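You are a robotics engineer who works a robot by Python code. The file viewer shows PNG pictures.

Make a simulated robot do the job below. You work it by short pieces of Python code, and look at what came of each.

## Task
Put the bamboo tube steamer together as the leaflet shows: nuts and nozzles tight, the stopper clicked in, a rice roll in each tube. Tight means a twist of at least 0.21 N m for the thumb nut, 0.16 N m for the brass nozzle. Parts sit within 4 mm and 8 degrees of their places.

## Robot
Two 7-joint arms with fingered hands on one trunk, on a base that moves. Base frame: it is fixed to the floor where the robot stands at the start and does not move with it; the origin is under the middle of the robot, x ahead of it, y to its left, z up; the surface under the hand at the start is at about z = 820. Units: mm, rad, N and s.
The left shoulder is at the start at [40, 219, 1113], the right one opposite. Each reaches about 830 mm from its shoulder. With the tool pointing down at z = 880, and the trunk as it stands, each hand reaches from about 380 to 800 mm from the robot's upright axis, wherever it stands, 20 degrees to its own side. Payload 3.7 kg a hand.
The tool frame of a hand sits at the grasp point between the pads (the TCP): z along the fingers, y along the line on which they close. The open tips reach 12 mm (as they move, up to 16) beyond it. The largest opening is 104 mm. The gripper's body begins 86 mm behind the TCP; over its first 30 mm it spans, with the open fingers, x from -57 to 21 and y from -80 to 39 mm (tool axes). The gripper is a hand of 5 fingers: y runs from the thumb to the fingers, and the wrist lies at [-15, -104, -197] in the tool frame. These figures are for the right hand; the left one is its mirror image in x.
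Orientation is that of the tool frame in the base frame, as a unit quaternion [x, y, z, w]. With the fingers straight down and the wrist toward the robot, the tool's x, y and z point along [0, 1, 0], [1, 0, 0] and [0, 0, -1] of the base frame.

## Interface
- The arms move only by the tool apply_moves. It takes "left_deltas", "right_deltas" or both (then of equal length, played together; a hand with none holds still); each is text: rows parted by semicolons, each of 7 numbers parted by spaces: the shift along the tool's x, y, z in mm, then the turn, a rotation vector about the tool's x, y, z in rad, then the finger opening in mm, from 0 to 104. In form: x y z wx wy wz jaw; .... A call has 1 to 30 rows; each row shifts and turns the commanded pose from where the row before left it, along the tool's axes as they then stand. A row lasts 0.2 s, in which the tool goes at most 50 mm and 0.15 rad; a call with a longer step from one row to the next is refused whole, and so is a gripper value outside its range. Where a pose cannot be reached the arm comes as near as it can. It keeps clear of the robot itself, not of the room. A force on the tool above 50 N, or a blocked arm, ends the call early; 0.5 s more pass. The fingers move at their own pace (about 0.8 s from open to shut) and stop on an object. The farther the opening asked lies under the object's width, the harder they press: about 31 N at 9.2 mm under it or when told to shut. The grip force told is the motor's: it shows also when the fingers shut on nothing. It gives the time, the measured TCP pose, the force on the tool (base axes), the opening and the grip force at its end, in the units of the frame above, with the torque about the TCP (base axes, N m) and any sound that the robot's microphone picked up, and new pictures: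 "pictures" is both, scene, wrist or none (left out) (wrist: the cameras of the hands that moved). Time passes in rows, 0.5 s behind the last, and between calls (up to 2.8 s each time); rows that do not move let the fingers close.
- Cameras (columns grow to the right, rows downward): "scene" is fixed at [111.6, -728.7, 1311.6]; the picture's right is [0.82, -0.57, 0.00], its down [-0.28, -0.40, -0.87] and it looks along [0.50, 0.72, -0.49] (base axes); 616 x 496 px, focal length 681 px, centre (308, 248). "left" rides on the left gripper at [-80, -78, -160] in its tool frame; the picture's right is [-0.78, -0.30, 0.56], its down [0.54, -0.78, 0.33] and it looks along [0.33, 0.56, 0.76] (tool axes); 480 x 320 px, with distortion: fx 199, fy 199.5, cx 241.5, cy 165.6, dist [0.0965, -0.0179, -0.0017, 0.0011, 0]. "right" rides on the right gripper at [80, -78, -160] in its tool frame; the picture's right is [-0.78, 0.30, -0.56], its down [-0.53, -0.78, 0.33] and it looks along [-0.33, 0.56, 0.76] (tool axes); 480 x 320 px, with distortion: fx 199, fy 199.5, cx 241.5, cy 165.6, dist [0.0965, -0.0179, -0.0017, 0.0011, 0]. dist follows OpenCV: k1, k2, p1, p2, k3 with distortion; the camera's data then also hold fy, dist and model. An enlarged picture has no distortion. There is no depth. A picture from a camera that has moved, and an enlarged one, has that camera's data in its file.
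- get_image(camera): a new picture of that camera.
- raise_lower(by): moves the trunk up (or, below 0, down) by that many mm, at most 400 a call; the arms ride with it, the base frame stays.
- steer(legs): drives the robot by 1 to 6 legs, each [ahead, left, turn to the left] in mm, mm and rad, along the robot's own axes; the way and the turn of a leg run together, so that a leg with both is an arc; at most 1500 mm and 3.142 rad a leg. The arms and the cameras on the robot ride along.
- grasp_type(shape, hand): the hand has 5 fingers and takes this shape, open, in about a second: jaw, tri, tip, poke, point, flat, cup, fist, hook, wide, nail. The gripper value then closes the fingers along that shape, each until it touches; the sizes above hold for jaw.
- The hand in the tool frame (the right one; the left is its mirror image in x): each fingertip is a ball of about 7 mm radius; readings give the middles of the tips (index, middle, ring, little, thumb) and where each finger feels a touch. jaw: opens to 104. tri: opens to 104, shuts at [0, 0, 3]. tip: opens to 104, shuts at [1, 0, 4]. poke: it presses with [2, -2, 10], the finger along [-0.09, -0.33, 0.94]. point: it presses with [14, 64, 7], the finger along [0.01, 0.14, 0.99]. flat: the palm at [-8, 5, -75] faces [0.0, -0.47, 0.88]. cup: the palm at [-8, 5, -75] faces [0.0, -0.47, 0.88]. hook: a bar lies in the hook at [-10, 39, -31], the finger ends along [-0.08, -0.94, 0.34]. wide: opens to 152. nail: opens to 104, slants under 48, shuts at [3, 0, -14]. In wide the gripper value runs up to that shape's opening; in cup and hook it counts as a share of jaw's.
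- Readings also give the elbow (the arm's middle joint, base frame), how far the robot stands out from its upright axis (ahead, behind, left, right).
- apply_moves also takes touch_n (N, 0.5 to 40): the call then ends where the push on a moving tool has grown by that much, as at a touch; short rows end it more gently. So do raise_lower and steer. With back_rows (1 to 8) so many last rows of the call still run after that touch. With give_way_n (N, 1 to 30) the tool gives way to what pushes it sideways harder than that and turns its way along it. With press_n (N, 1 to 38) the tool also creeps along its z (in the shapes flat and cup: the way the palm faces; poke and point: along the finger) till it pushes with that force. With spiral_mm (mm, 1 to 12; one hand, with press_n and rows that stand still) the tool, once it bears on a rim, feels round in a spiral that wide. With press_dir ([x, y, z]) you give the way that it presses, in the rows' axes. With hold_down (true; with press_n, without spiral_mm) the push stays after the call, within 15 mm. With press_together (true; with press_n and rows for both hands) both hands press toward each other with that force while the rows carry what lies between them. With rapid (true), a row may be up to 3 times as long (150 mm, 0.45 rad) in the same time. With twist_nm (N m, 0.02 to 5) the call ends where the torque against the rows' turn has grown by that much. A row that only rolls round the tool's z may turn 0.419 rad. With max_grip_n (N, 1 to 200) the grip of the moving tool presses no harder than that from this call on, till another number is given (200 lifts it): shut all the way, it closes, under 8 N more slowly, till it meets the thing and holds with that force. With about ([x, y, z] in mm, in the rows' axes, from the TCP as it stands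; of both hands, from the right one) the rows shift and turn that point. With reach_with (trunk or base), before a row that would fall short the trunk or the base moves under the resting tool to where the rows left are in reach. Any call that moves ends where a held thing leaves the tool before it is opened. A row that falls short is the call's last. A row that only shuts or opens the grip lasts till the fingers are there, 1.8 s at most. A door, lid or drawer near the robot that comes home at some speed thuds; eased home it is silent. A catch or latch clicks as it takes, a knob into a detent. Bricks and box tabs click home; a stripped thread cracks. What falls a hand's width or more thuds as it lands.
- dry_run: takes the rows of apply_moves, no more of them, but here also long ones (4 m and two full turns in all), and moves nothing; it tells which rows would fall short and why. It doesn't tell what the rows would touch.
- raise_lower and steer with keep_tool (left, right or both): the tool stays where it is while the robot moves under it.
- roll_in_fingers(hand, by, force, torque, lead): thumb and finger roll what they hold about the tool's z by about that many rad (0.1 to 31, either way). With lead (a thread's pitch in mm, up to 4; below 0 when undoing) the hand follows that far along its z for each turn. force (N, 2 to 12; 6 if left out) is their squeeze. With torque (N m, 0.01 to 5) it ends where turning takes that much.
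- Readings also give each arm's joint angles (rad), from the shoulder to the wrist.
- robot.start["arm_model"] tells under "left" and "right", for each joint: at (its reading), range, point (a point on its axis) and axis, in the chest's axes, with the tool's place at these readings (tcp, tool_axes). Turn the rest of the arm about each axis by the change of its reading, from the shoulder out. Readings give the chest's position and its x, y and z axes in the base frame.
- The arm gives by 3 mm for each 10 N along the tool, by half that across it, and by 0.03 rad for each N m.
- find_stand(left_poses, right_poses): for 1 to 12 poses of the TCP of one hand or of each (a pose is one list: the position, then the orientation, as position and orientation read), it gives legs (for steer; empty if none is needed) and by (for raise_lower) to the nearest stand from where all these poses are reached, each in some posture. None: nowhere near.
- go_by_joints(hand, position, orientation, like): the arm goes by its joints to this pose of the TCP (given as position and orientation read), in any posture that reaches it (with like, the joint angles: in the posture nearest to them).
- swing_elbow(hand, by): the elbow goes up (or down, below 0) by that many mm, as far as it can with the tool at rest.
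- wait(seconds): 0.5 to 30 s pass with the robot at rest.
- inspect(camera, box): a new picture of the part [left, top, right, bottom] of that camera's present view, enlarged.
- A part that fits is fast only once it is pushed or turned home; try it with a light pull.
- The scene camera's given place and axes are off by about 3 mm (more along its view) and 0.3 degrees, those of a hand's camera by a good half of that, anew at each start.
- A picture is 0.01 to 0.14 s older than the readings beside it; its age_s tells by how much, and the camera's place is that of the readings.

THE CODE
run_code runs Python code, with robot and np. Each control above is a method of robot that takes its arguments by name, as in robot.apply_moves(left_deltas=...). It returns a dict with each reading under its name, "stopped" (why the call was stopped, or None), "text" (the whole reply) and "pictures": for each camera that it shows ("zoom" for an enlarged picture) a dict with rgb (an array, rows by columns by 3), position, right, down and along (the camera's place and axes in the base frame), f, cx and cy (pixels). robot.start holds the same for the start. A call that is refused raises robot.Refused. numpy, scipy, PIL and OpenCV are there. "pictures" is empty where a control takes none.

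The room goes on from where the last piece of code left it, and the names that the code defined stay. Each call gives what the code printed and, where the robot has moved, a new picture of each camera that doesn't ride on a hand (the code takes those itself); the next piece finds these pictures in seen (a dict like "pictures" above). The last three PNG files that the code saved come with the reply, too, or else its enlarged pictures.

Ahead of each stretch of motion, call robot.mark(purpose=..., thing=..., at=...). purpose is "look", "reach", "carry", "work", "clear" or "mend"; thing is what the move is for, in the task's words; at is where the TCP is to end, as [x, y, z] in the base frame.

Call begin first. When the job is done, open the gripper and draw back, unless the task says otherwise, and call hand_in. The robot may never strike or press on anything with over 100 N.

Request:
begin()

```text
The code runs in /workdir/runs/start0.
time_s: 0.0
left_position: [353.4, 425.2, 1097.6]
left_orientation: [0.707, 0.708, -0.001, -0.001]
left_ft_force: [0.1, 0.1, 0.2]
left_wrist_torque: [0.02, -0.03, 0.01]
left_gripper_width: 103.6
left_grasp_force: 0.0
left_shape: jaw
left_fingertips: [[-6.6, 58.7, 2.6], [11.8, 59.3, 4.0], [28.3, 60.0, 0.5], [42.8, 57.0, -19.1], [0.0, -58.2, 1.9]]
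left_joint angles: [-0.099, 1.492, 0.862, 2.042, 1.571, -1.7, 0.414]
left_elbow: [53.1, 536.9, 1102.5]
right_position: [424.2, 35.8, 1114.8]
right_orientation: [0.707, 0.707, 0.0, 0.0]
right_ft_force: [0.4, 0.7, -0.3]
right_wrist_torque: [0.01, 0.0, 0.03]
right_gripper_width: 103.7
right_grasp_force: 0.1
right_shape: jaw
right_fingertips: [[6.3, 58.2, 2.9], [-11.2, 59.6, 4.1], [-27.5, 59.3, 0.1], [-42.6, 56.8, -19.2], [0.5, -59.1, 1.8]]
right_joint angles: [1.974, 0.209, -1.33, 1.77, -1.772, 1.798, -1.632]
right_elbow: [326.5, -267.5, 1241.3]
trunk travel left (down, up): [-350.0, 121.0]
robot x, y, heading: [2.2, -1.0, -0.002]
stands out: [501.0, 374.0, 603.0, 322.0]
chest position: [1.7, 2.4, 1111.9]
chest axes: [[1.0, 0.0, -0.001], [0.0, 1.0, -0.0021], [0.001, 0.0021, 1.0]]
at 0 s; pictures: scene
```

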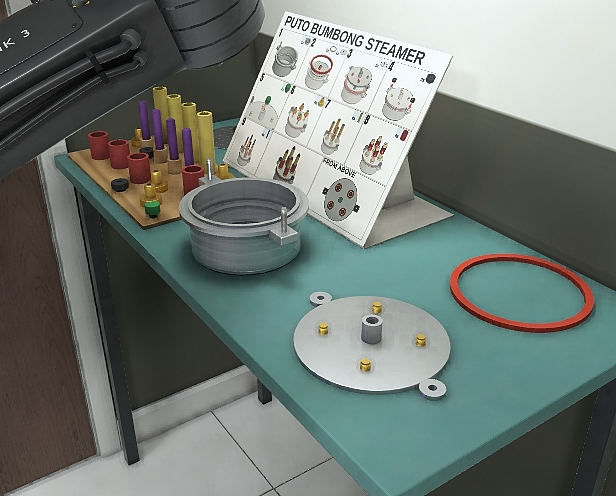

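```python
from PIL import Image
import os
print(robot.start.keys())
def save(p,name,s=1):
    im=Image.fromarray(p['rgb'])
    if s!=1: im=im.resize((int(im.width*s),int(im.height*s)),Image.LANCZOS)
    im.save(name)
r=robot.inspect(camera='scene',box=[215,0,465,250]); print(r['text']); z=r['pictures']['zoom']; print(z['rgb'].shape,{k:v for k,v in z.items() if k!='rgb'}); save(z,'a.png',1.5)
r=robot.inspect(camera='scene',box=[55,70,245,240]); z2=r['pictures']['zoom']; save(z2,'b.png',1.5)
print(robot.start['arm_model'])
```

```text
dict_keys(['stopped', 'text', 'time_s', 'left_position', 'left_orientation', 'left_ft_force', 'left_wrist_torque', 'left_gripper_width', 'left_grasp_force', 'left_shape', 'left_fingertips', 'left_joint angles', 'left_elbow', 'right_position', 'right_orientation', 'right_ft_force', 'right_wrist_torque', 'right_gripper_width', 'right_grasp_force', 'right_shape', 'right_fingertips', 'right_joint angles', 'right_elbow', 'trunk travel left (down, up)', 'robot x, y, heading', 'stands out', 'chest position', 'chest axes', 'pictures', 'arm_model'])
1.98 times; it has an f, cx and cy of its own
(496, 616, 3) {'position': array([ 111.6, -728.7, 1311.6]), 'right': array([ 0.824 , -0.5666,  0.    ]), 'down': array([-0.2757, -0.4009, -0.8737]), 'along': array([ 0.4951,  0.7199, -0.4865]), 'f': 1351.8, 'cx': 244.5, 'cy': 492.0, 'age_s': 0.127}
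{'left': {'at': [-0.09931, 1.49243, 0.86237, 2.04169, 1.57115, -1.70013, 0.41312], 'range': [[-1.15192, 2.96706], [-0.40143, 2.56563], [-2.56563, 2.56563], [0.03491, 2.51327], [-2.86234, 2.86234], [-2.00713, 2.00713], [-3.00197, 3.00197]], 'point': [[38.9, 148.3, 0.9], [38.9, 216.8, 1.1], [38.2, 311.7, -6.1], [50.9, 534.3, -9.2], [117.9, 515.0, 56.5], [246.7, 435.2, 185.7], [279.8, 435.4, 141.8]], 'axis': [[0.0, -1.0, -0.0021], [0.9952, 0.0002, -0.0982], [0.0077, -0.9971, 0.0758], [0.6919, -0.0494, -0.7203], [-0.6468, 0.4007, -0.6489], [-0.3209, -0.9149, -0.245], [-0.6026, -0.0023, 0.798]], 'slides': [False, False, False, False, False, False, False], 'tcp': [351.3, 420.8, -11.5], 'tool_axes': [[0.0006, 1.0, 0.0034], [1.0, -0.0006, 0.001], [0.001, 0.0034, -1.0]]}, 'right': {'at': [1.97467, 0.20944, -1.32977, 1.76976, -1.77064, 1.79786, -1.63188], 'range': [[-1.15192, 2.96706], [-0.40143, 2.56563], [-2.56563, 2.56563], [0.03491, 2.51327], [-2.86234, 2.86234], [-2.00713, 2.00713], [-3.00197, 3.00197]], 'point': [[38.9, -152.9, 0.3], [38.9, -221.5, 0.2], [124.5, -241.3, 36.8], [325.9, -268.7, 128.3], [335.7, -177.9, 157.5], [318.1, 15.5, 201.1], [351.3, 15.7, 157.2]], 'axis': [[0.0, -1.0, -0.0021], [0.3939, 0.0019, -0.9191], [0.8991, -0.2086, 0.3849], [-0.4281, -0.2354, 0.8725], [-0.088, 0.9718, 0.219], [-0.7965, 0.0634, -0.6013], [0.6027, 0.0027, -0.798]], 'slides': [False, False, False, False, False, False, False], 'tcp': [422.8, 31.2, 4.0], 'tool_axes': [[0.0002, 1.0, 0.0036], [1.0, -0.0002, 0.001], [0.001, 0.0036, -1.0]]}}
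at 0 s; pictures: a.png, b.png
```

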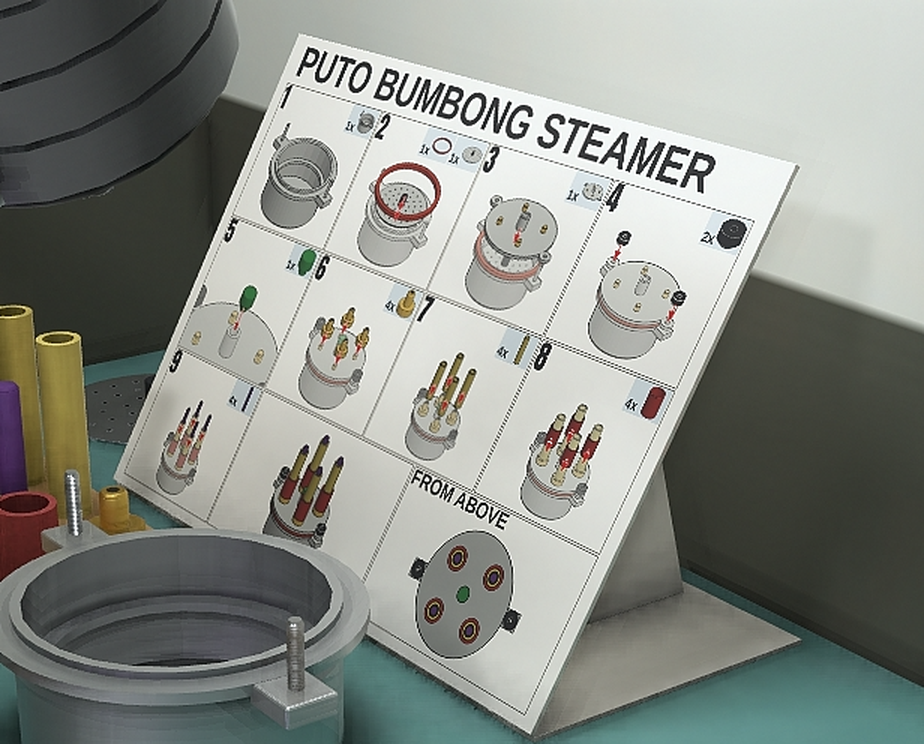

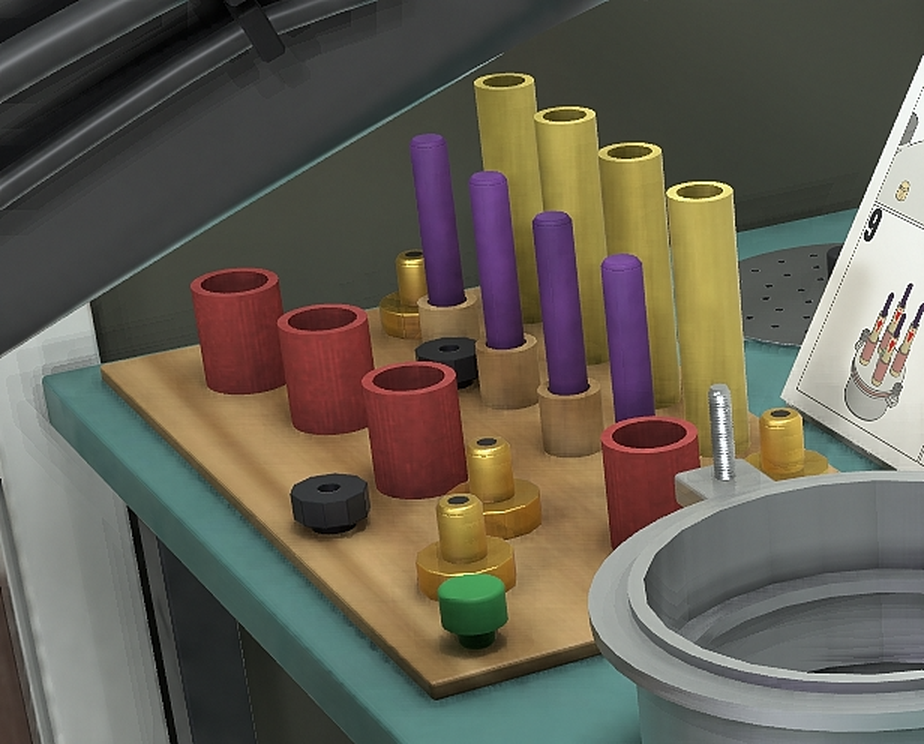

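```python
def zoom(cam,box,name=None,s=1.5):
    r=robot.inspect(camera=cam,box=box); z=r['pictures']['zoom']
    if name: save(z,name,s)
    return z
zoom('scene',[265,25,375,113],'a.png',1.8)
zoom('scene',[335,45,445,133],'b.png',1.8)
zoom('scene',[235,72,345,160],'c.png',1.8)
```

```text
at 0 s; pictures: a.png, b.png, c.png
```

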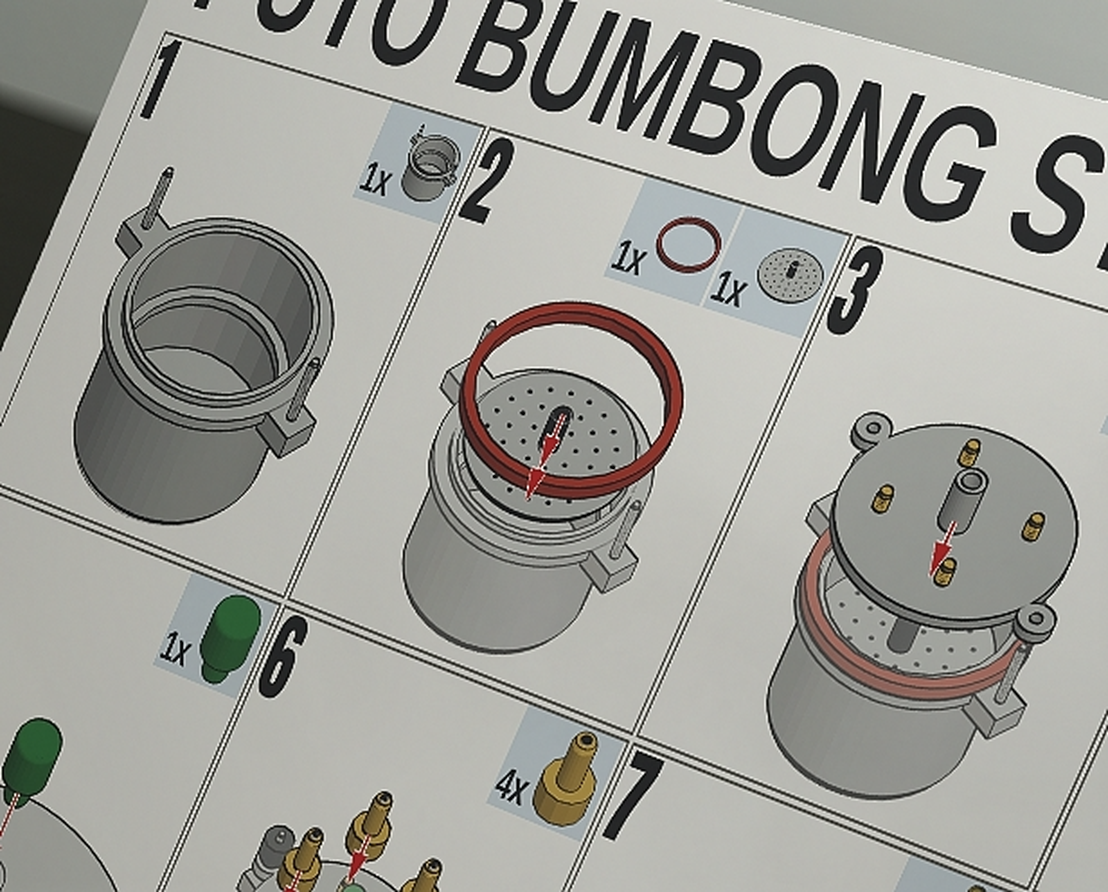

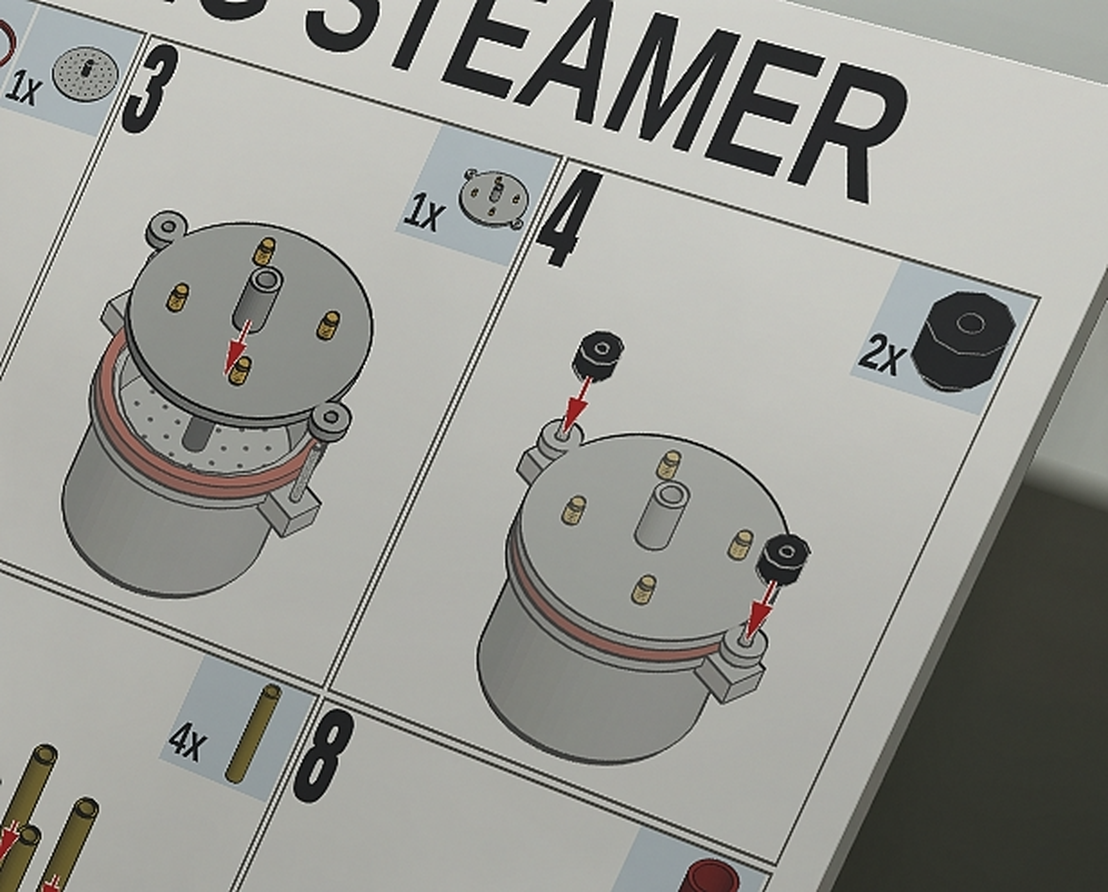

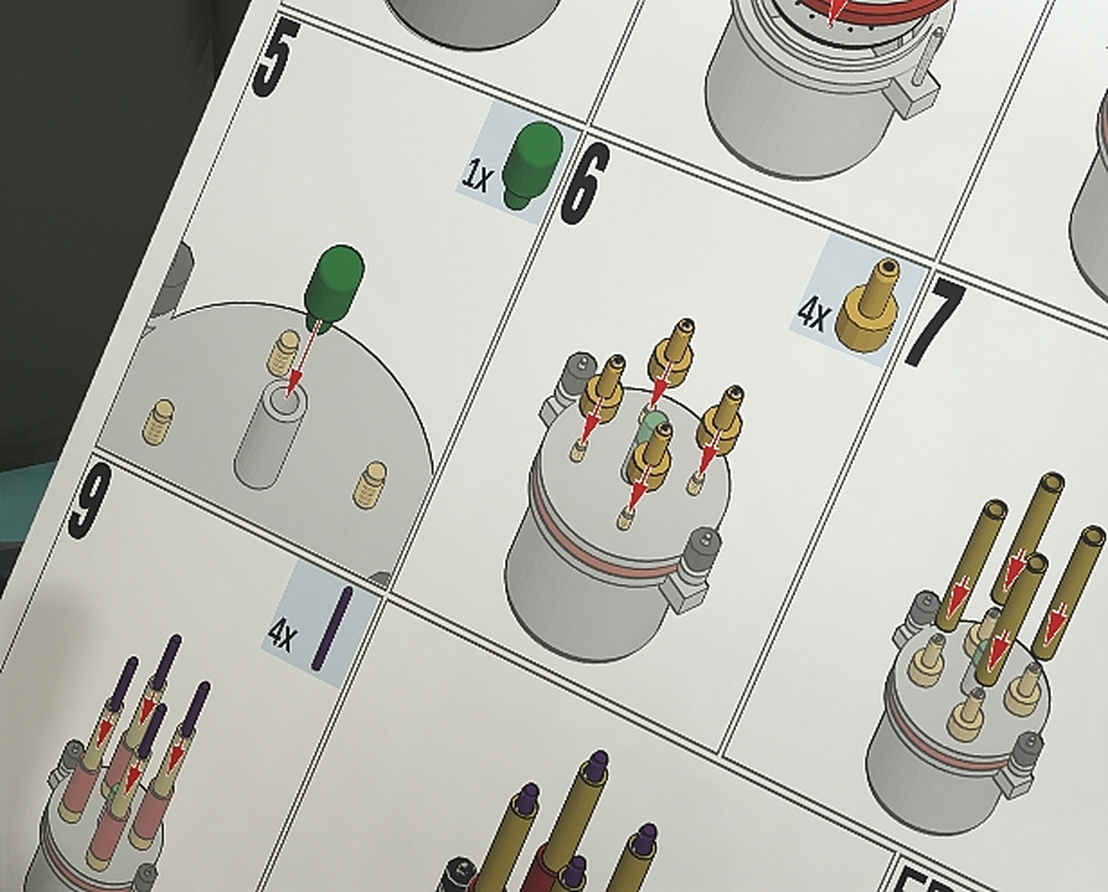

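```python
zoom('scene',[300,110,420,230],'a.png',1.8)
L0=robot.get_image(camera='left')['pictures']['left']; R0=robot.get_image(camera='right')['pictures']['right']
save(L0,'b.png',2); save(R0,'c.png',2)
print({k:v for k,v in L0.items() if k!='rgb'});print({k:v for k,v in R0.items() if k!='rgb'})
```

```text
{'position': array([ 276.2,  346.2, 1257. ]), 'right': array([-0.2976, -0.7762, -0.5558]), 'down': array([-0.7766,  0.5355, -0.3319]), 'along': array([ 0.5552,  0.3329, -0.7622]), 'f': 199.0, 'cx': 241.5, 'cy': 165.6, 'fy': 199.5, 'dist': array([ 0.0965, -0.0179, -0.0017,  0.0011,  0.    ]), 'model': 'radial', 'age_s': 0.094}
{'position': array([ 346.4,  114.6, 1275.3]), 'right': array([ 0.2968, -0.7758,  0.5568]), 'down': array([-0.778 , -0.5346, -0.3301]), 'along': array([ 0.5537, -0.3352, -0.7623]), 'f': 199.0, 'cx': 241.5, 'cy': 165.6, 'fy': 199.5, 'dist': array([ 0.0965, -0.0179, -0.0017,  0.0011,  0.    ]), 'model': 'radial', 'age_s': 0.121}
at 0 s; pictures: a.png, b.png, c.png
```

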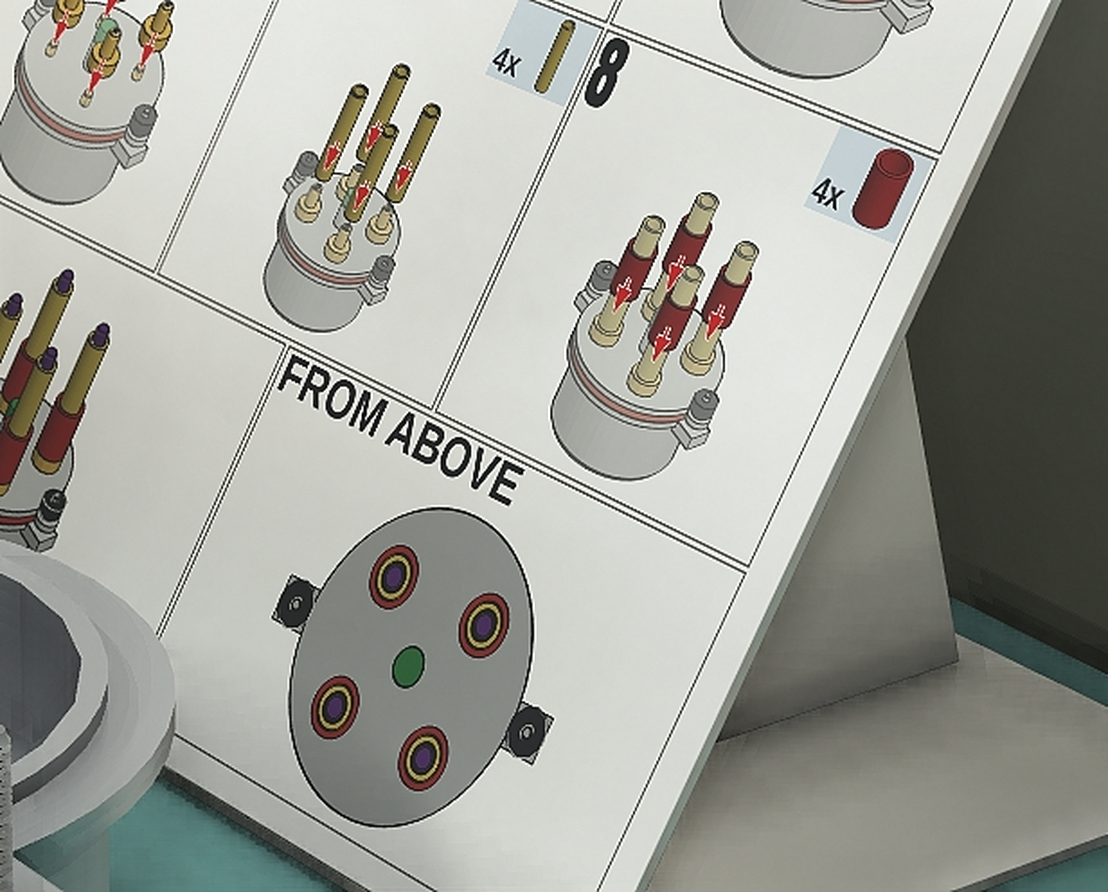

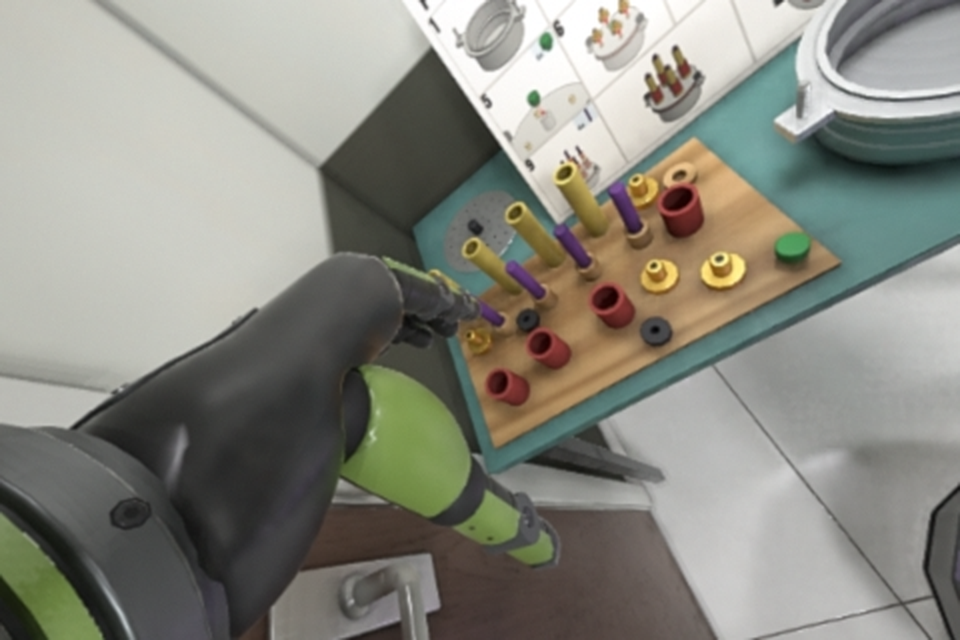

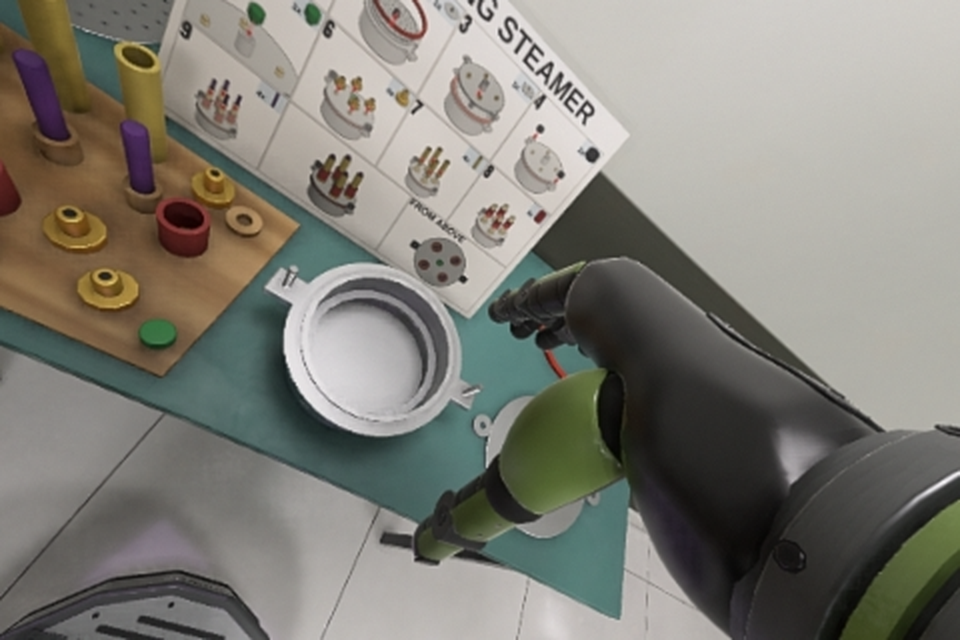

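```python
zL1=zoom('left',[205,60,425,235],'a.png',2.2)
zR1=zoom('right',[0,0,170,200],'b.png',2.2)
zR2=zoom('right',[120,115,260,230],'c.png',2.2)
for z in (zL1,zR1,zR2): print(z['rgb'].shape,{k:v for k,v in z.items() if k!='rgb'})
```

```text
(320, 480, 3) {'position': array([ 276.2,  346.2, 1257. ]), 'right': array([-0.2976, -0.7762, -0.5558]), 'down': array([-0.7766,  0.5355, -0.3319]), 'along': array([ 0.5552,  0.3329, -0.7622]), 'f': 372.8, 'cx': 112.7, 'cy': 191.7, 'age_s': 0.094}
(320, 480, 3) {'position': array([ 346.4,  114.6, 1275.3]), 'right': array([ 0.2968, -0.7758,  0.5568]), 'down': array([-0.778 , -0.5346, -0.3301]), 'along': array([ 0.5537, -0.3352, -0.7623]), 'f': 336.6, 'cx': 398.5, 'cy': 262.5, 'age_s': 0.121}
(320, 480, 3) {'position': array([ 346.4,  114.6, 1275.3]), 'right': array([ 0.2968, -0.7758,  0.5568]), 'down': array([-0.778 , -0.5346, -0.3301]), 'along': array([ 0.5537, -0.3352, -0.7623]), 'f': 560.1, 'cx': 380.0, 'cy': 140.8, 'age_s': 0.121}
at 0 s; pictures: a.png, b.png, c.png
```

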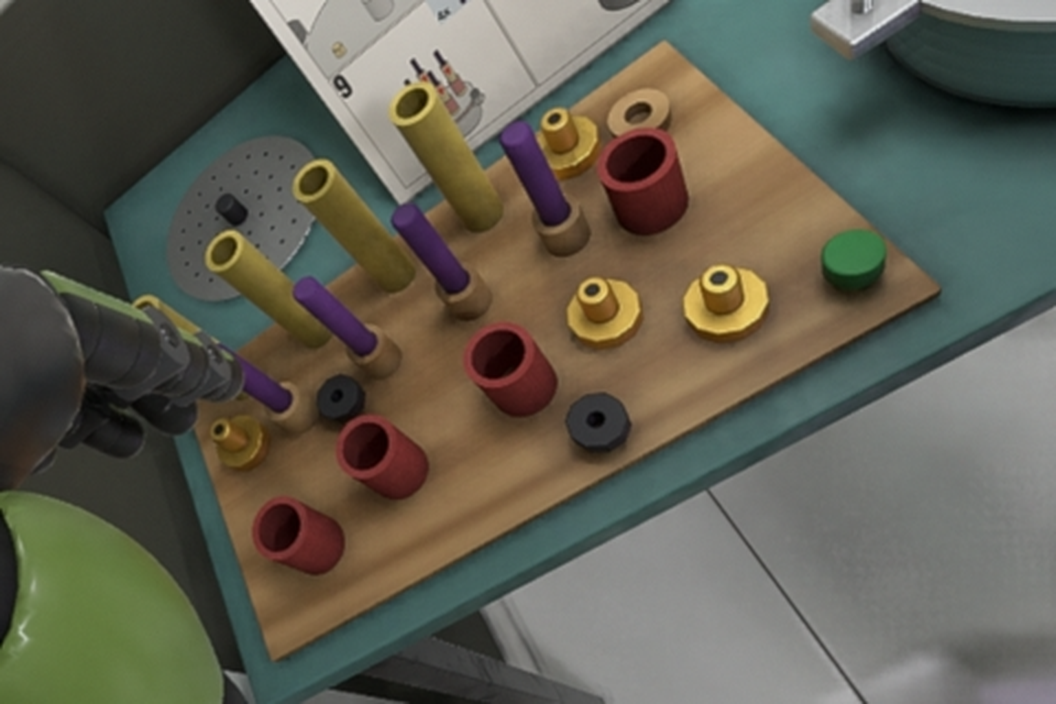

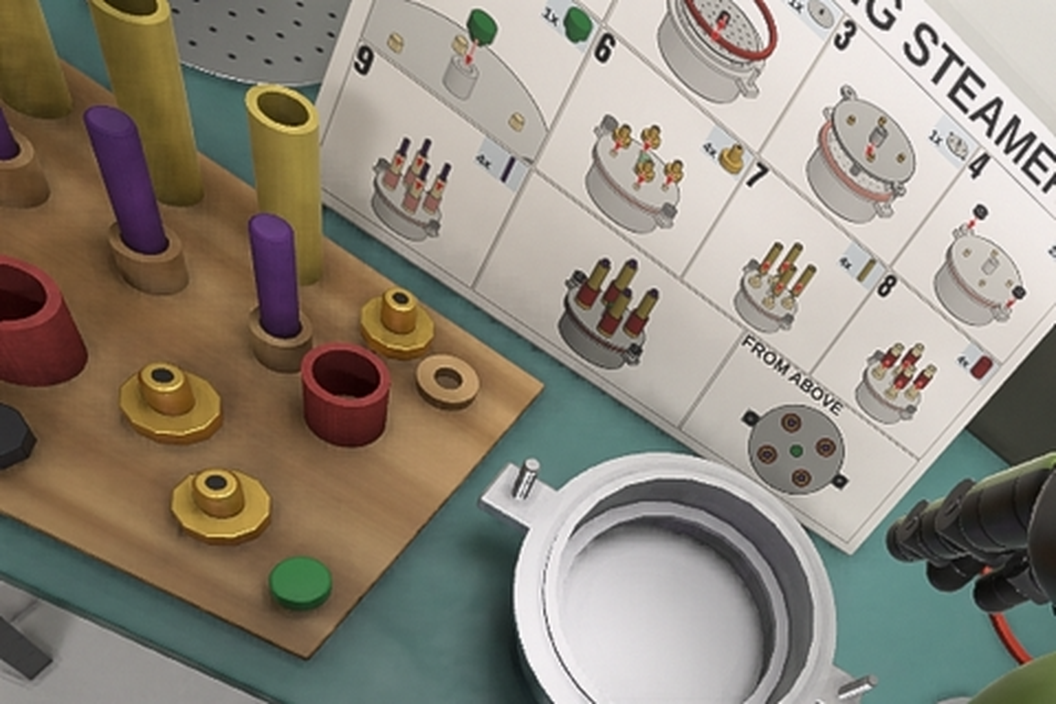

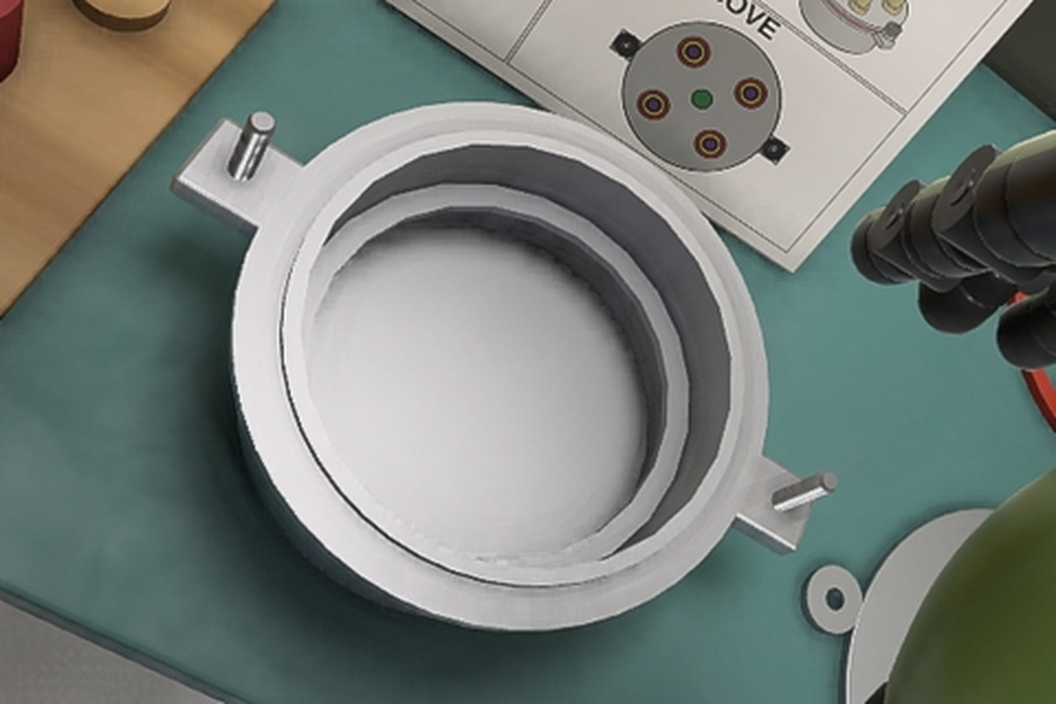

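```python
import cv2
from scipy.spatial.transform import Rotation as Rot
from scipy.optimize import least_squares
np.set_printoptions(precision=2,suppress=True,linewidth=160)
def ray(p,u,v):
    if 'dist' in p and p.get('dist') is not None:
        K=np.array([[p['f'],0,p['cx']],[0,p['fy'],p['cy']],[0,0,1]])
        x,y=cv2.undistortPoints(np.array([[[u,v]]],float),K,np.array(p['dist'],float))[0,0]
    else:
        x=(u-p['cx'])/p['f']; y=(v-p['cy'])/p['f']
    d=x*np.array(p['right'])+y*np.array(p['down'])+np.array(p['along'])
    return np.array(p['position'],float),d/np.linalg.norm(d)
def onz(p,u,v,z):
    o,d=ray(p,u,v); return o+d*(z-o[2])/d[2]
def proj(p,X):
    X=np.atleast_2d(np.array(X,float))-p['position']
    c=np.stack([X@p['right'],X@p['down'],X@p['along']],1)
    x=c[:,0]/c[:,2]; y=c[:,1]/c[:,2]
    if 'dist' in p:
        k1,k2,p1,p2,k3=p['dist']; r2=x*x+y*y; g=1+k1*r2+k2*r2*r2
        x,y=x*g+2*p1*x*y+p2*(r2+2*x*x), y*g+p1*(r2+2*y*y)+2*p2*x*y
        return np.stack([x*p['f']+p['cx'],y*p['fy']+p['cy']],1)
    return np.stack([x*p['f']+p['cx'],y*p['f']+p['cy']],1)
def tri(obs):
    A=np.zeros((3,3));b=np.zeros(3);rs=[]
    for p,u,v in obs:
        o,d=ray(p,u,v); M=np.eye(3)-np.outer(d,d); A+=M; b+=M@o; rs.append((o,M))
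    X=np.linalg.solve(A,b)
    return X,np.array([np.linalg.norm(M@(X-o)) for o,M in rs])
zS_pot=zoom('scene',[170,155,320,276],'a.png',2)
zS_lid=zoom('scene',[285,275,460,416],'b.png',2)
zS_gas=zoom('scene',[440,225,605,358],'c.png',2)
```

```text
at 0 s; pictures: a.png, b.png, c.png
```

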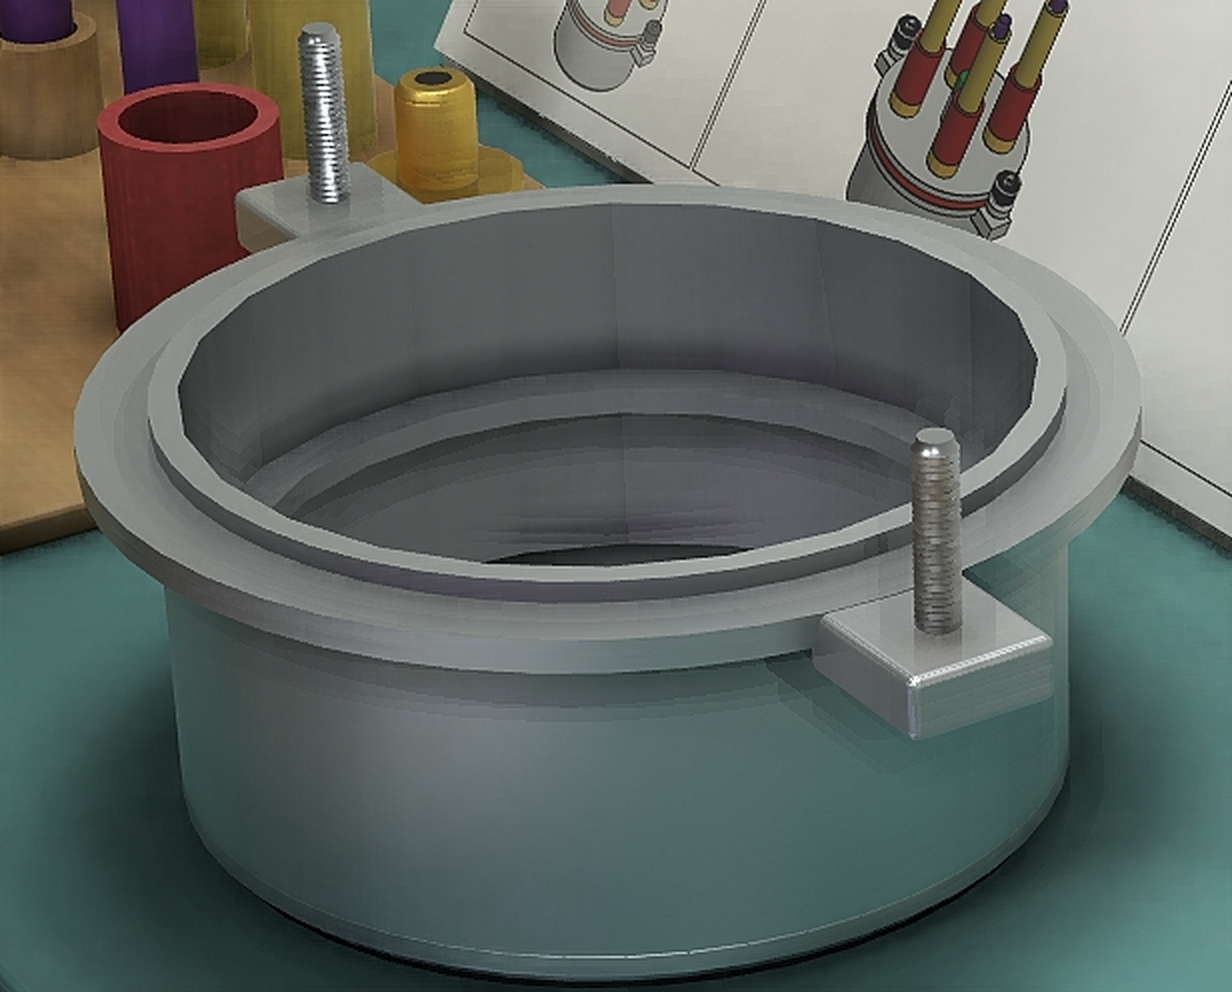

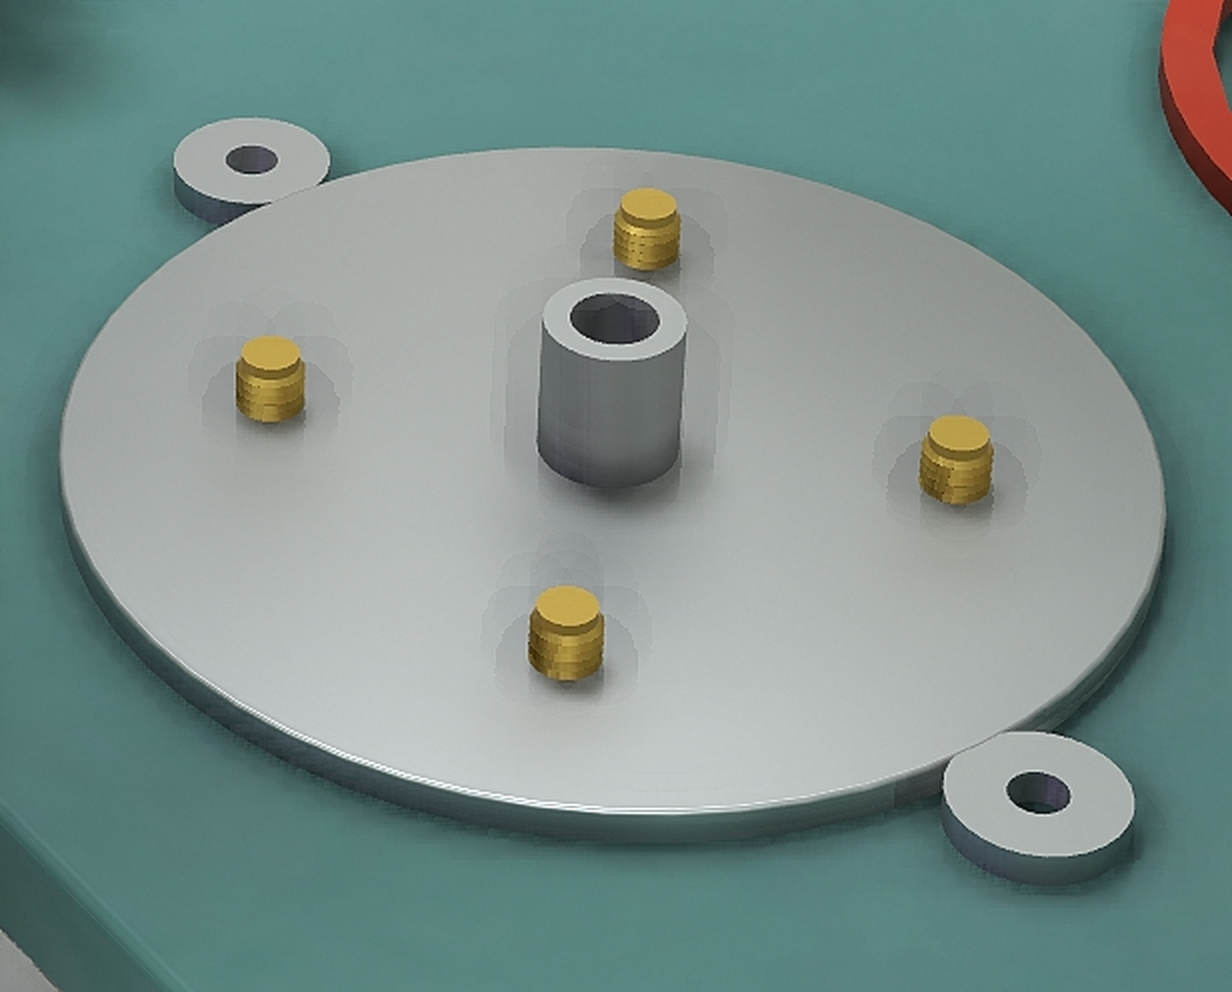

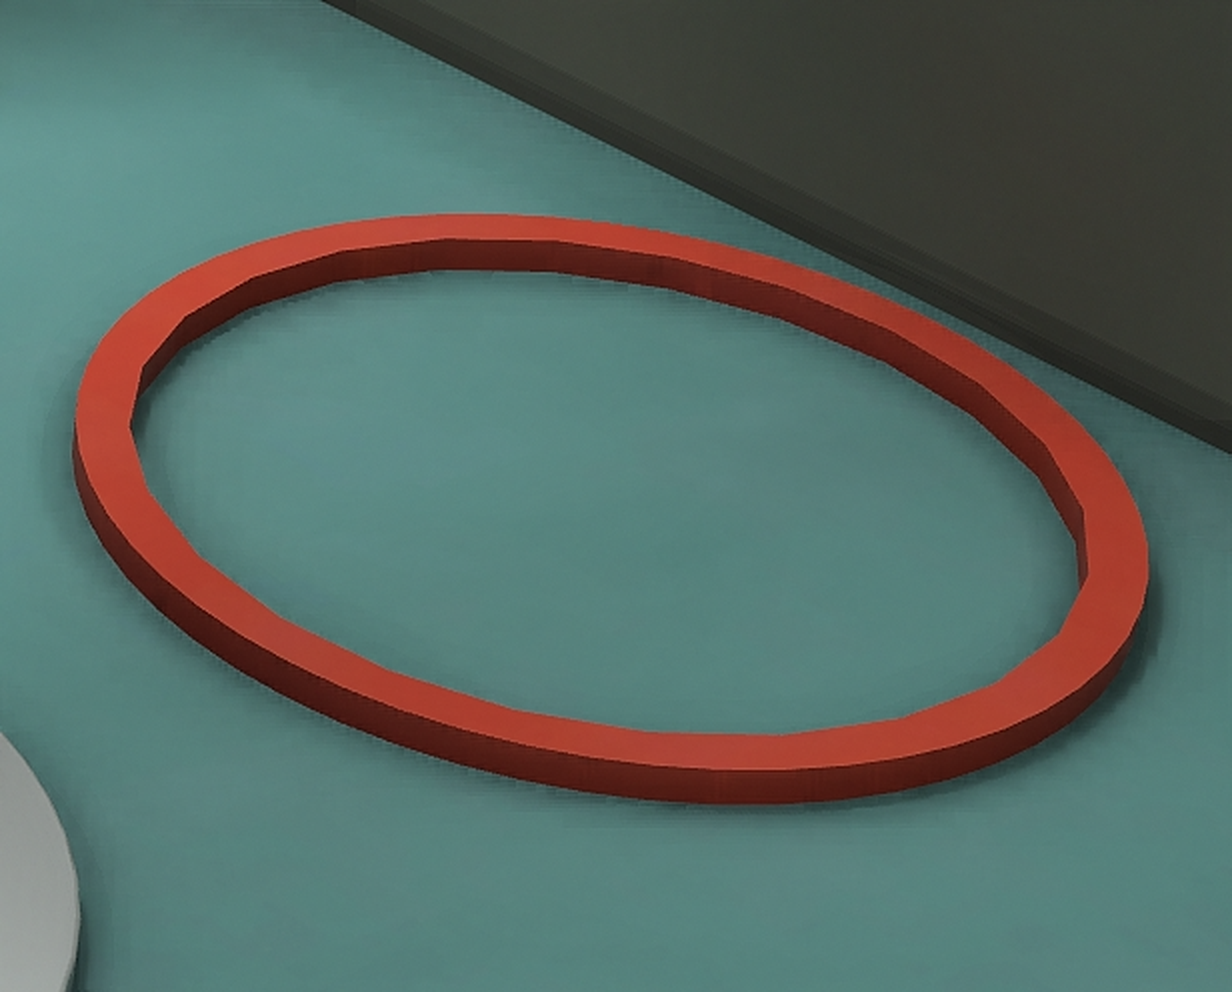

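```python
zS_b1=zoom('scene',[80,140,190,229],'a.png',2)
zS_b2=zoom('scene',[125,80,245,177],'b.png',2)
zL2=zoom('left',[300,60,420,150],'c.png',2.5)
```

```text
at 0 s; pictures: a.png, b.png, c.png
```

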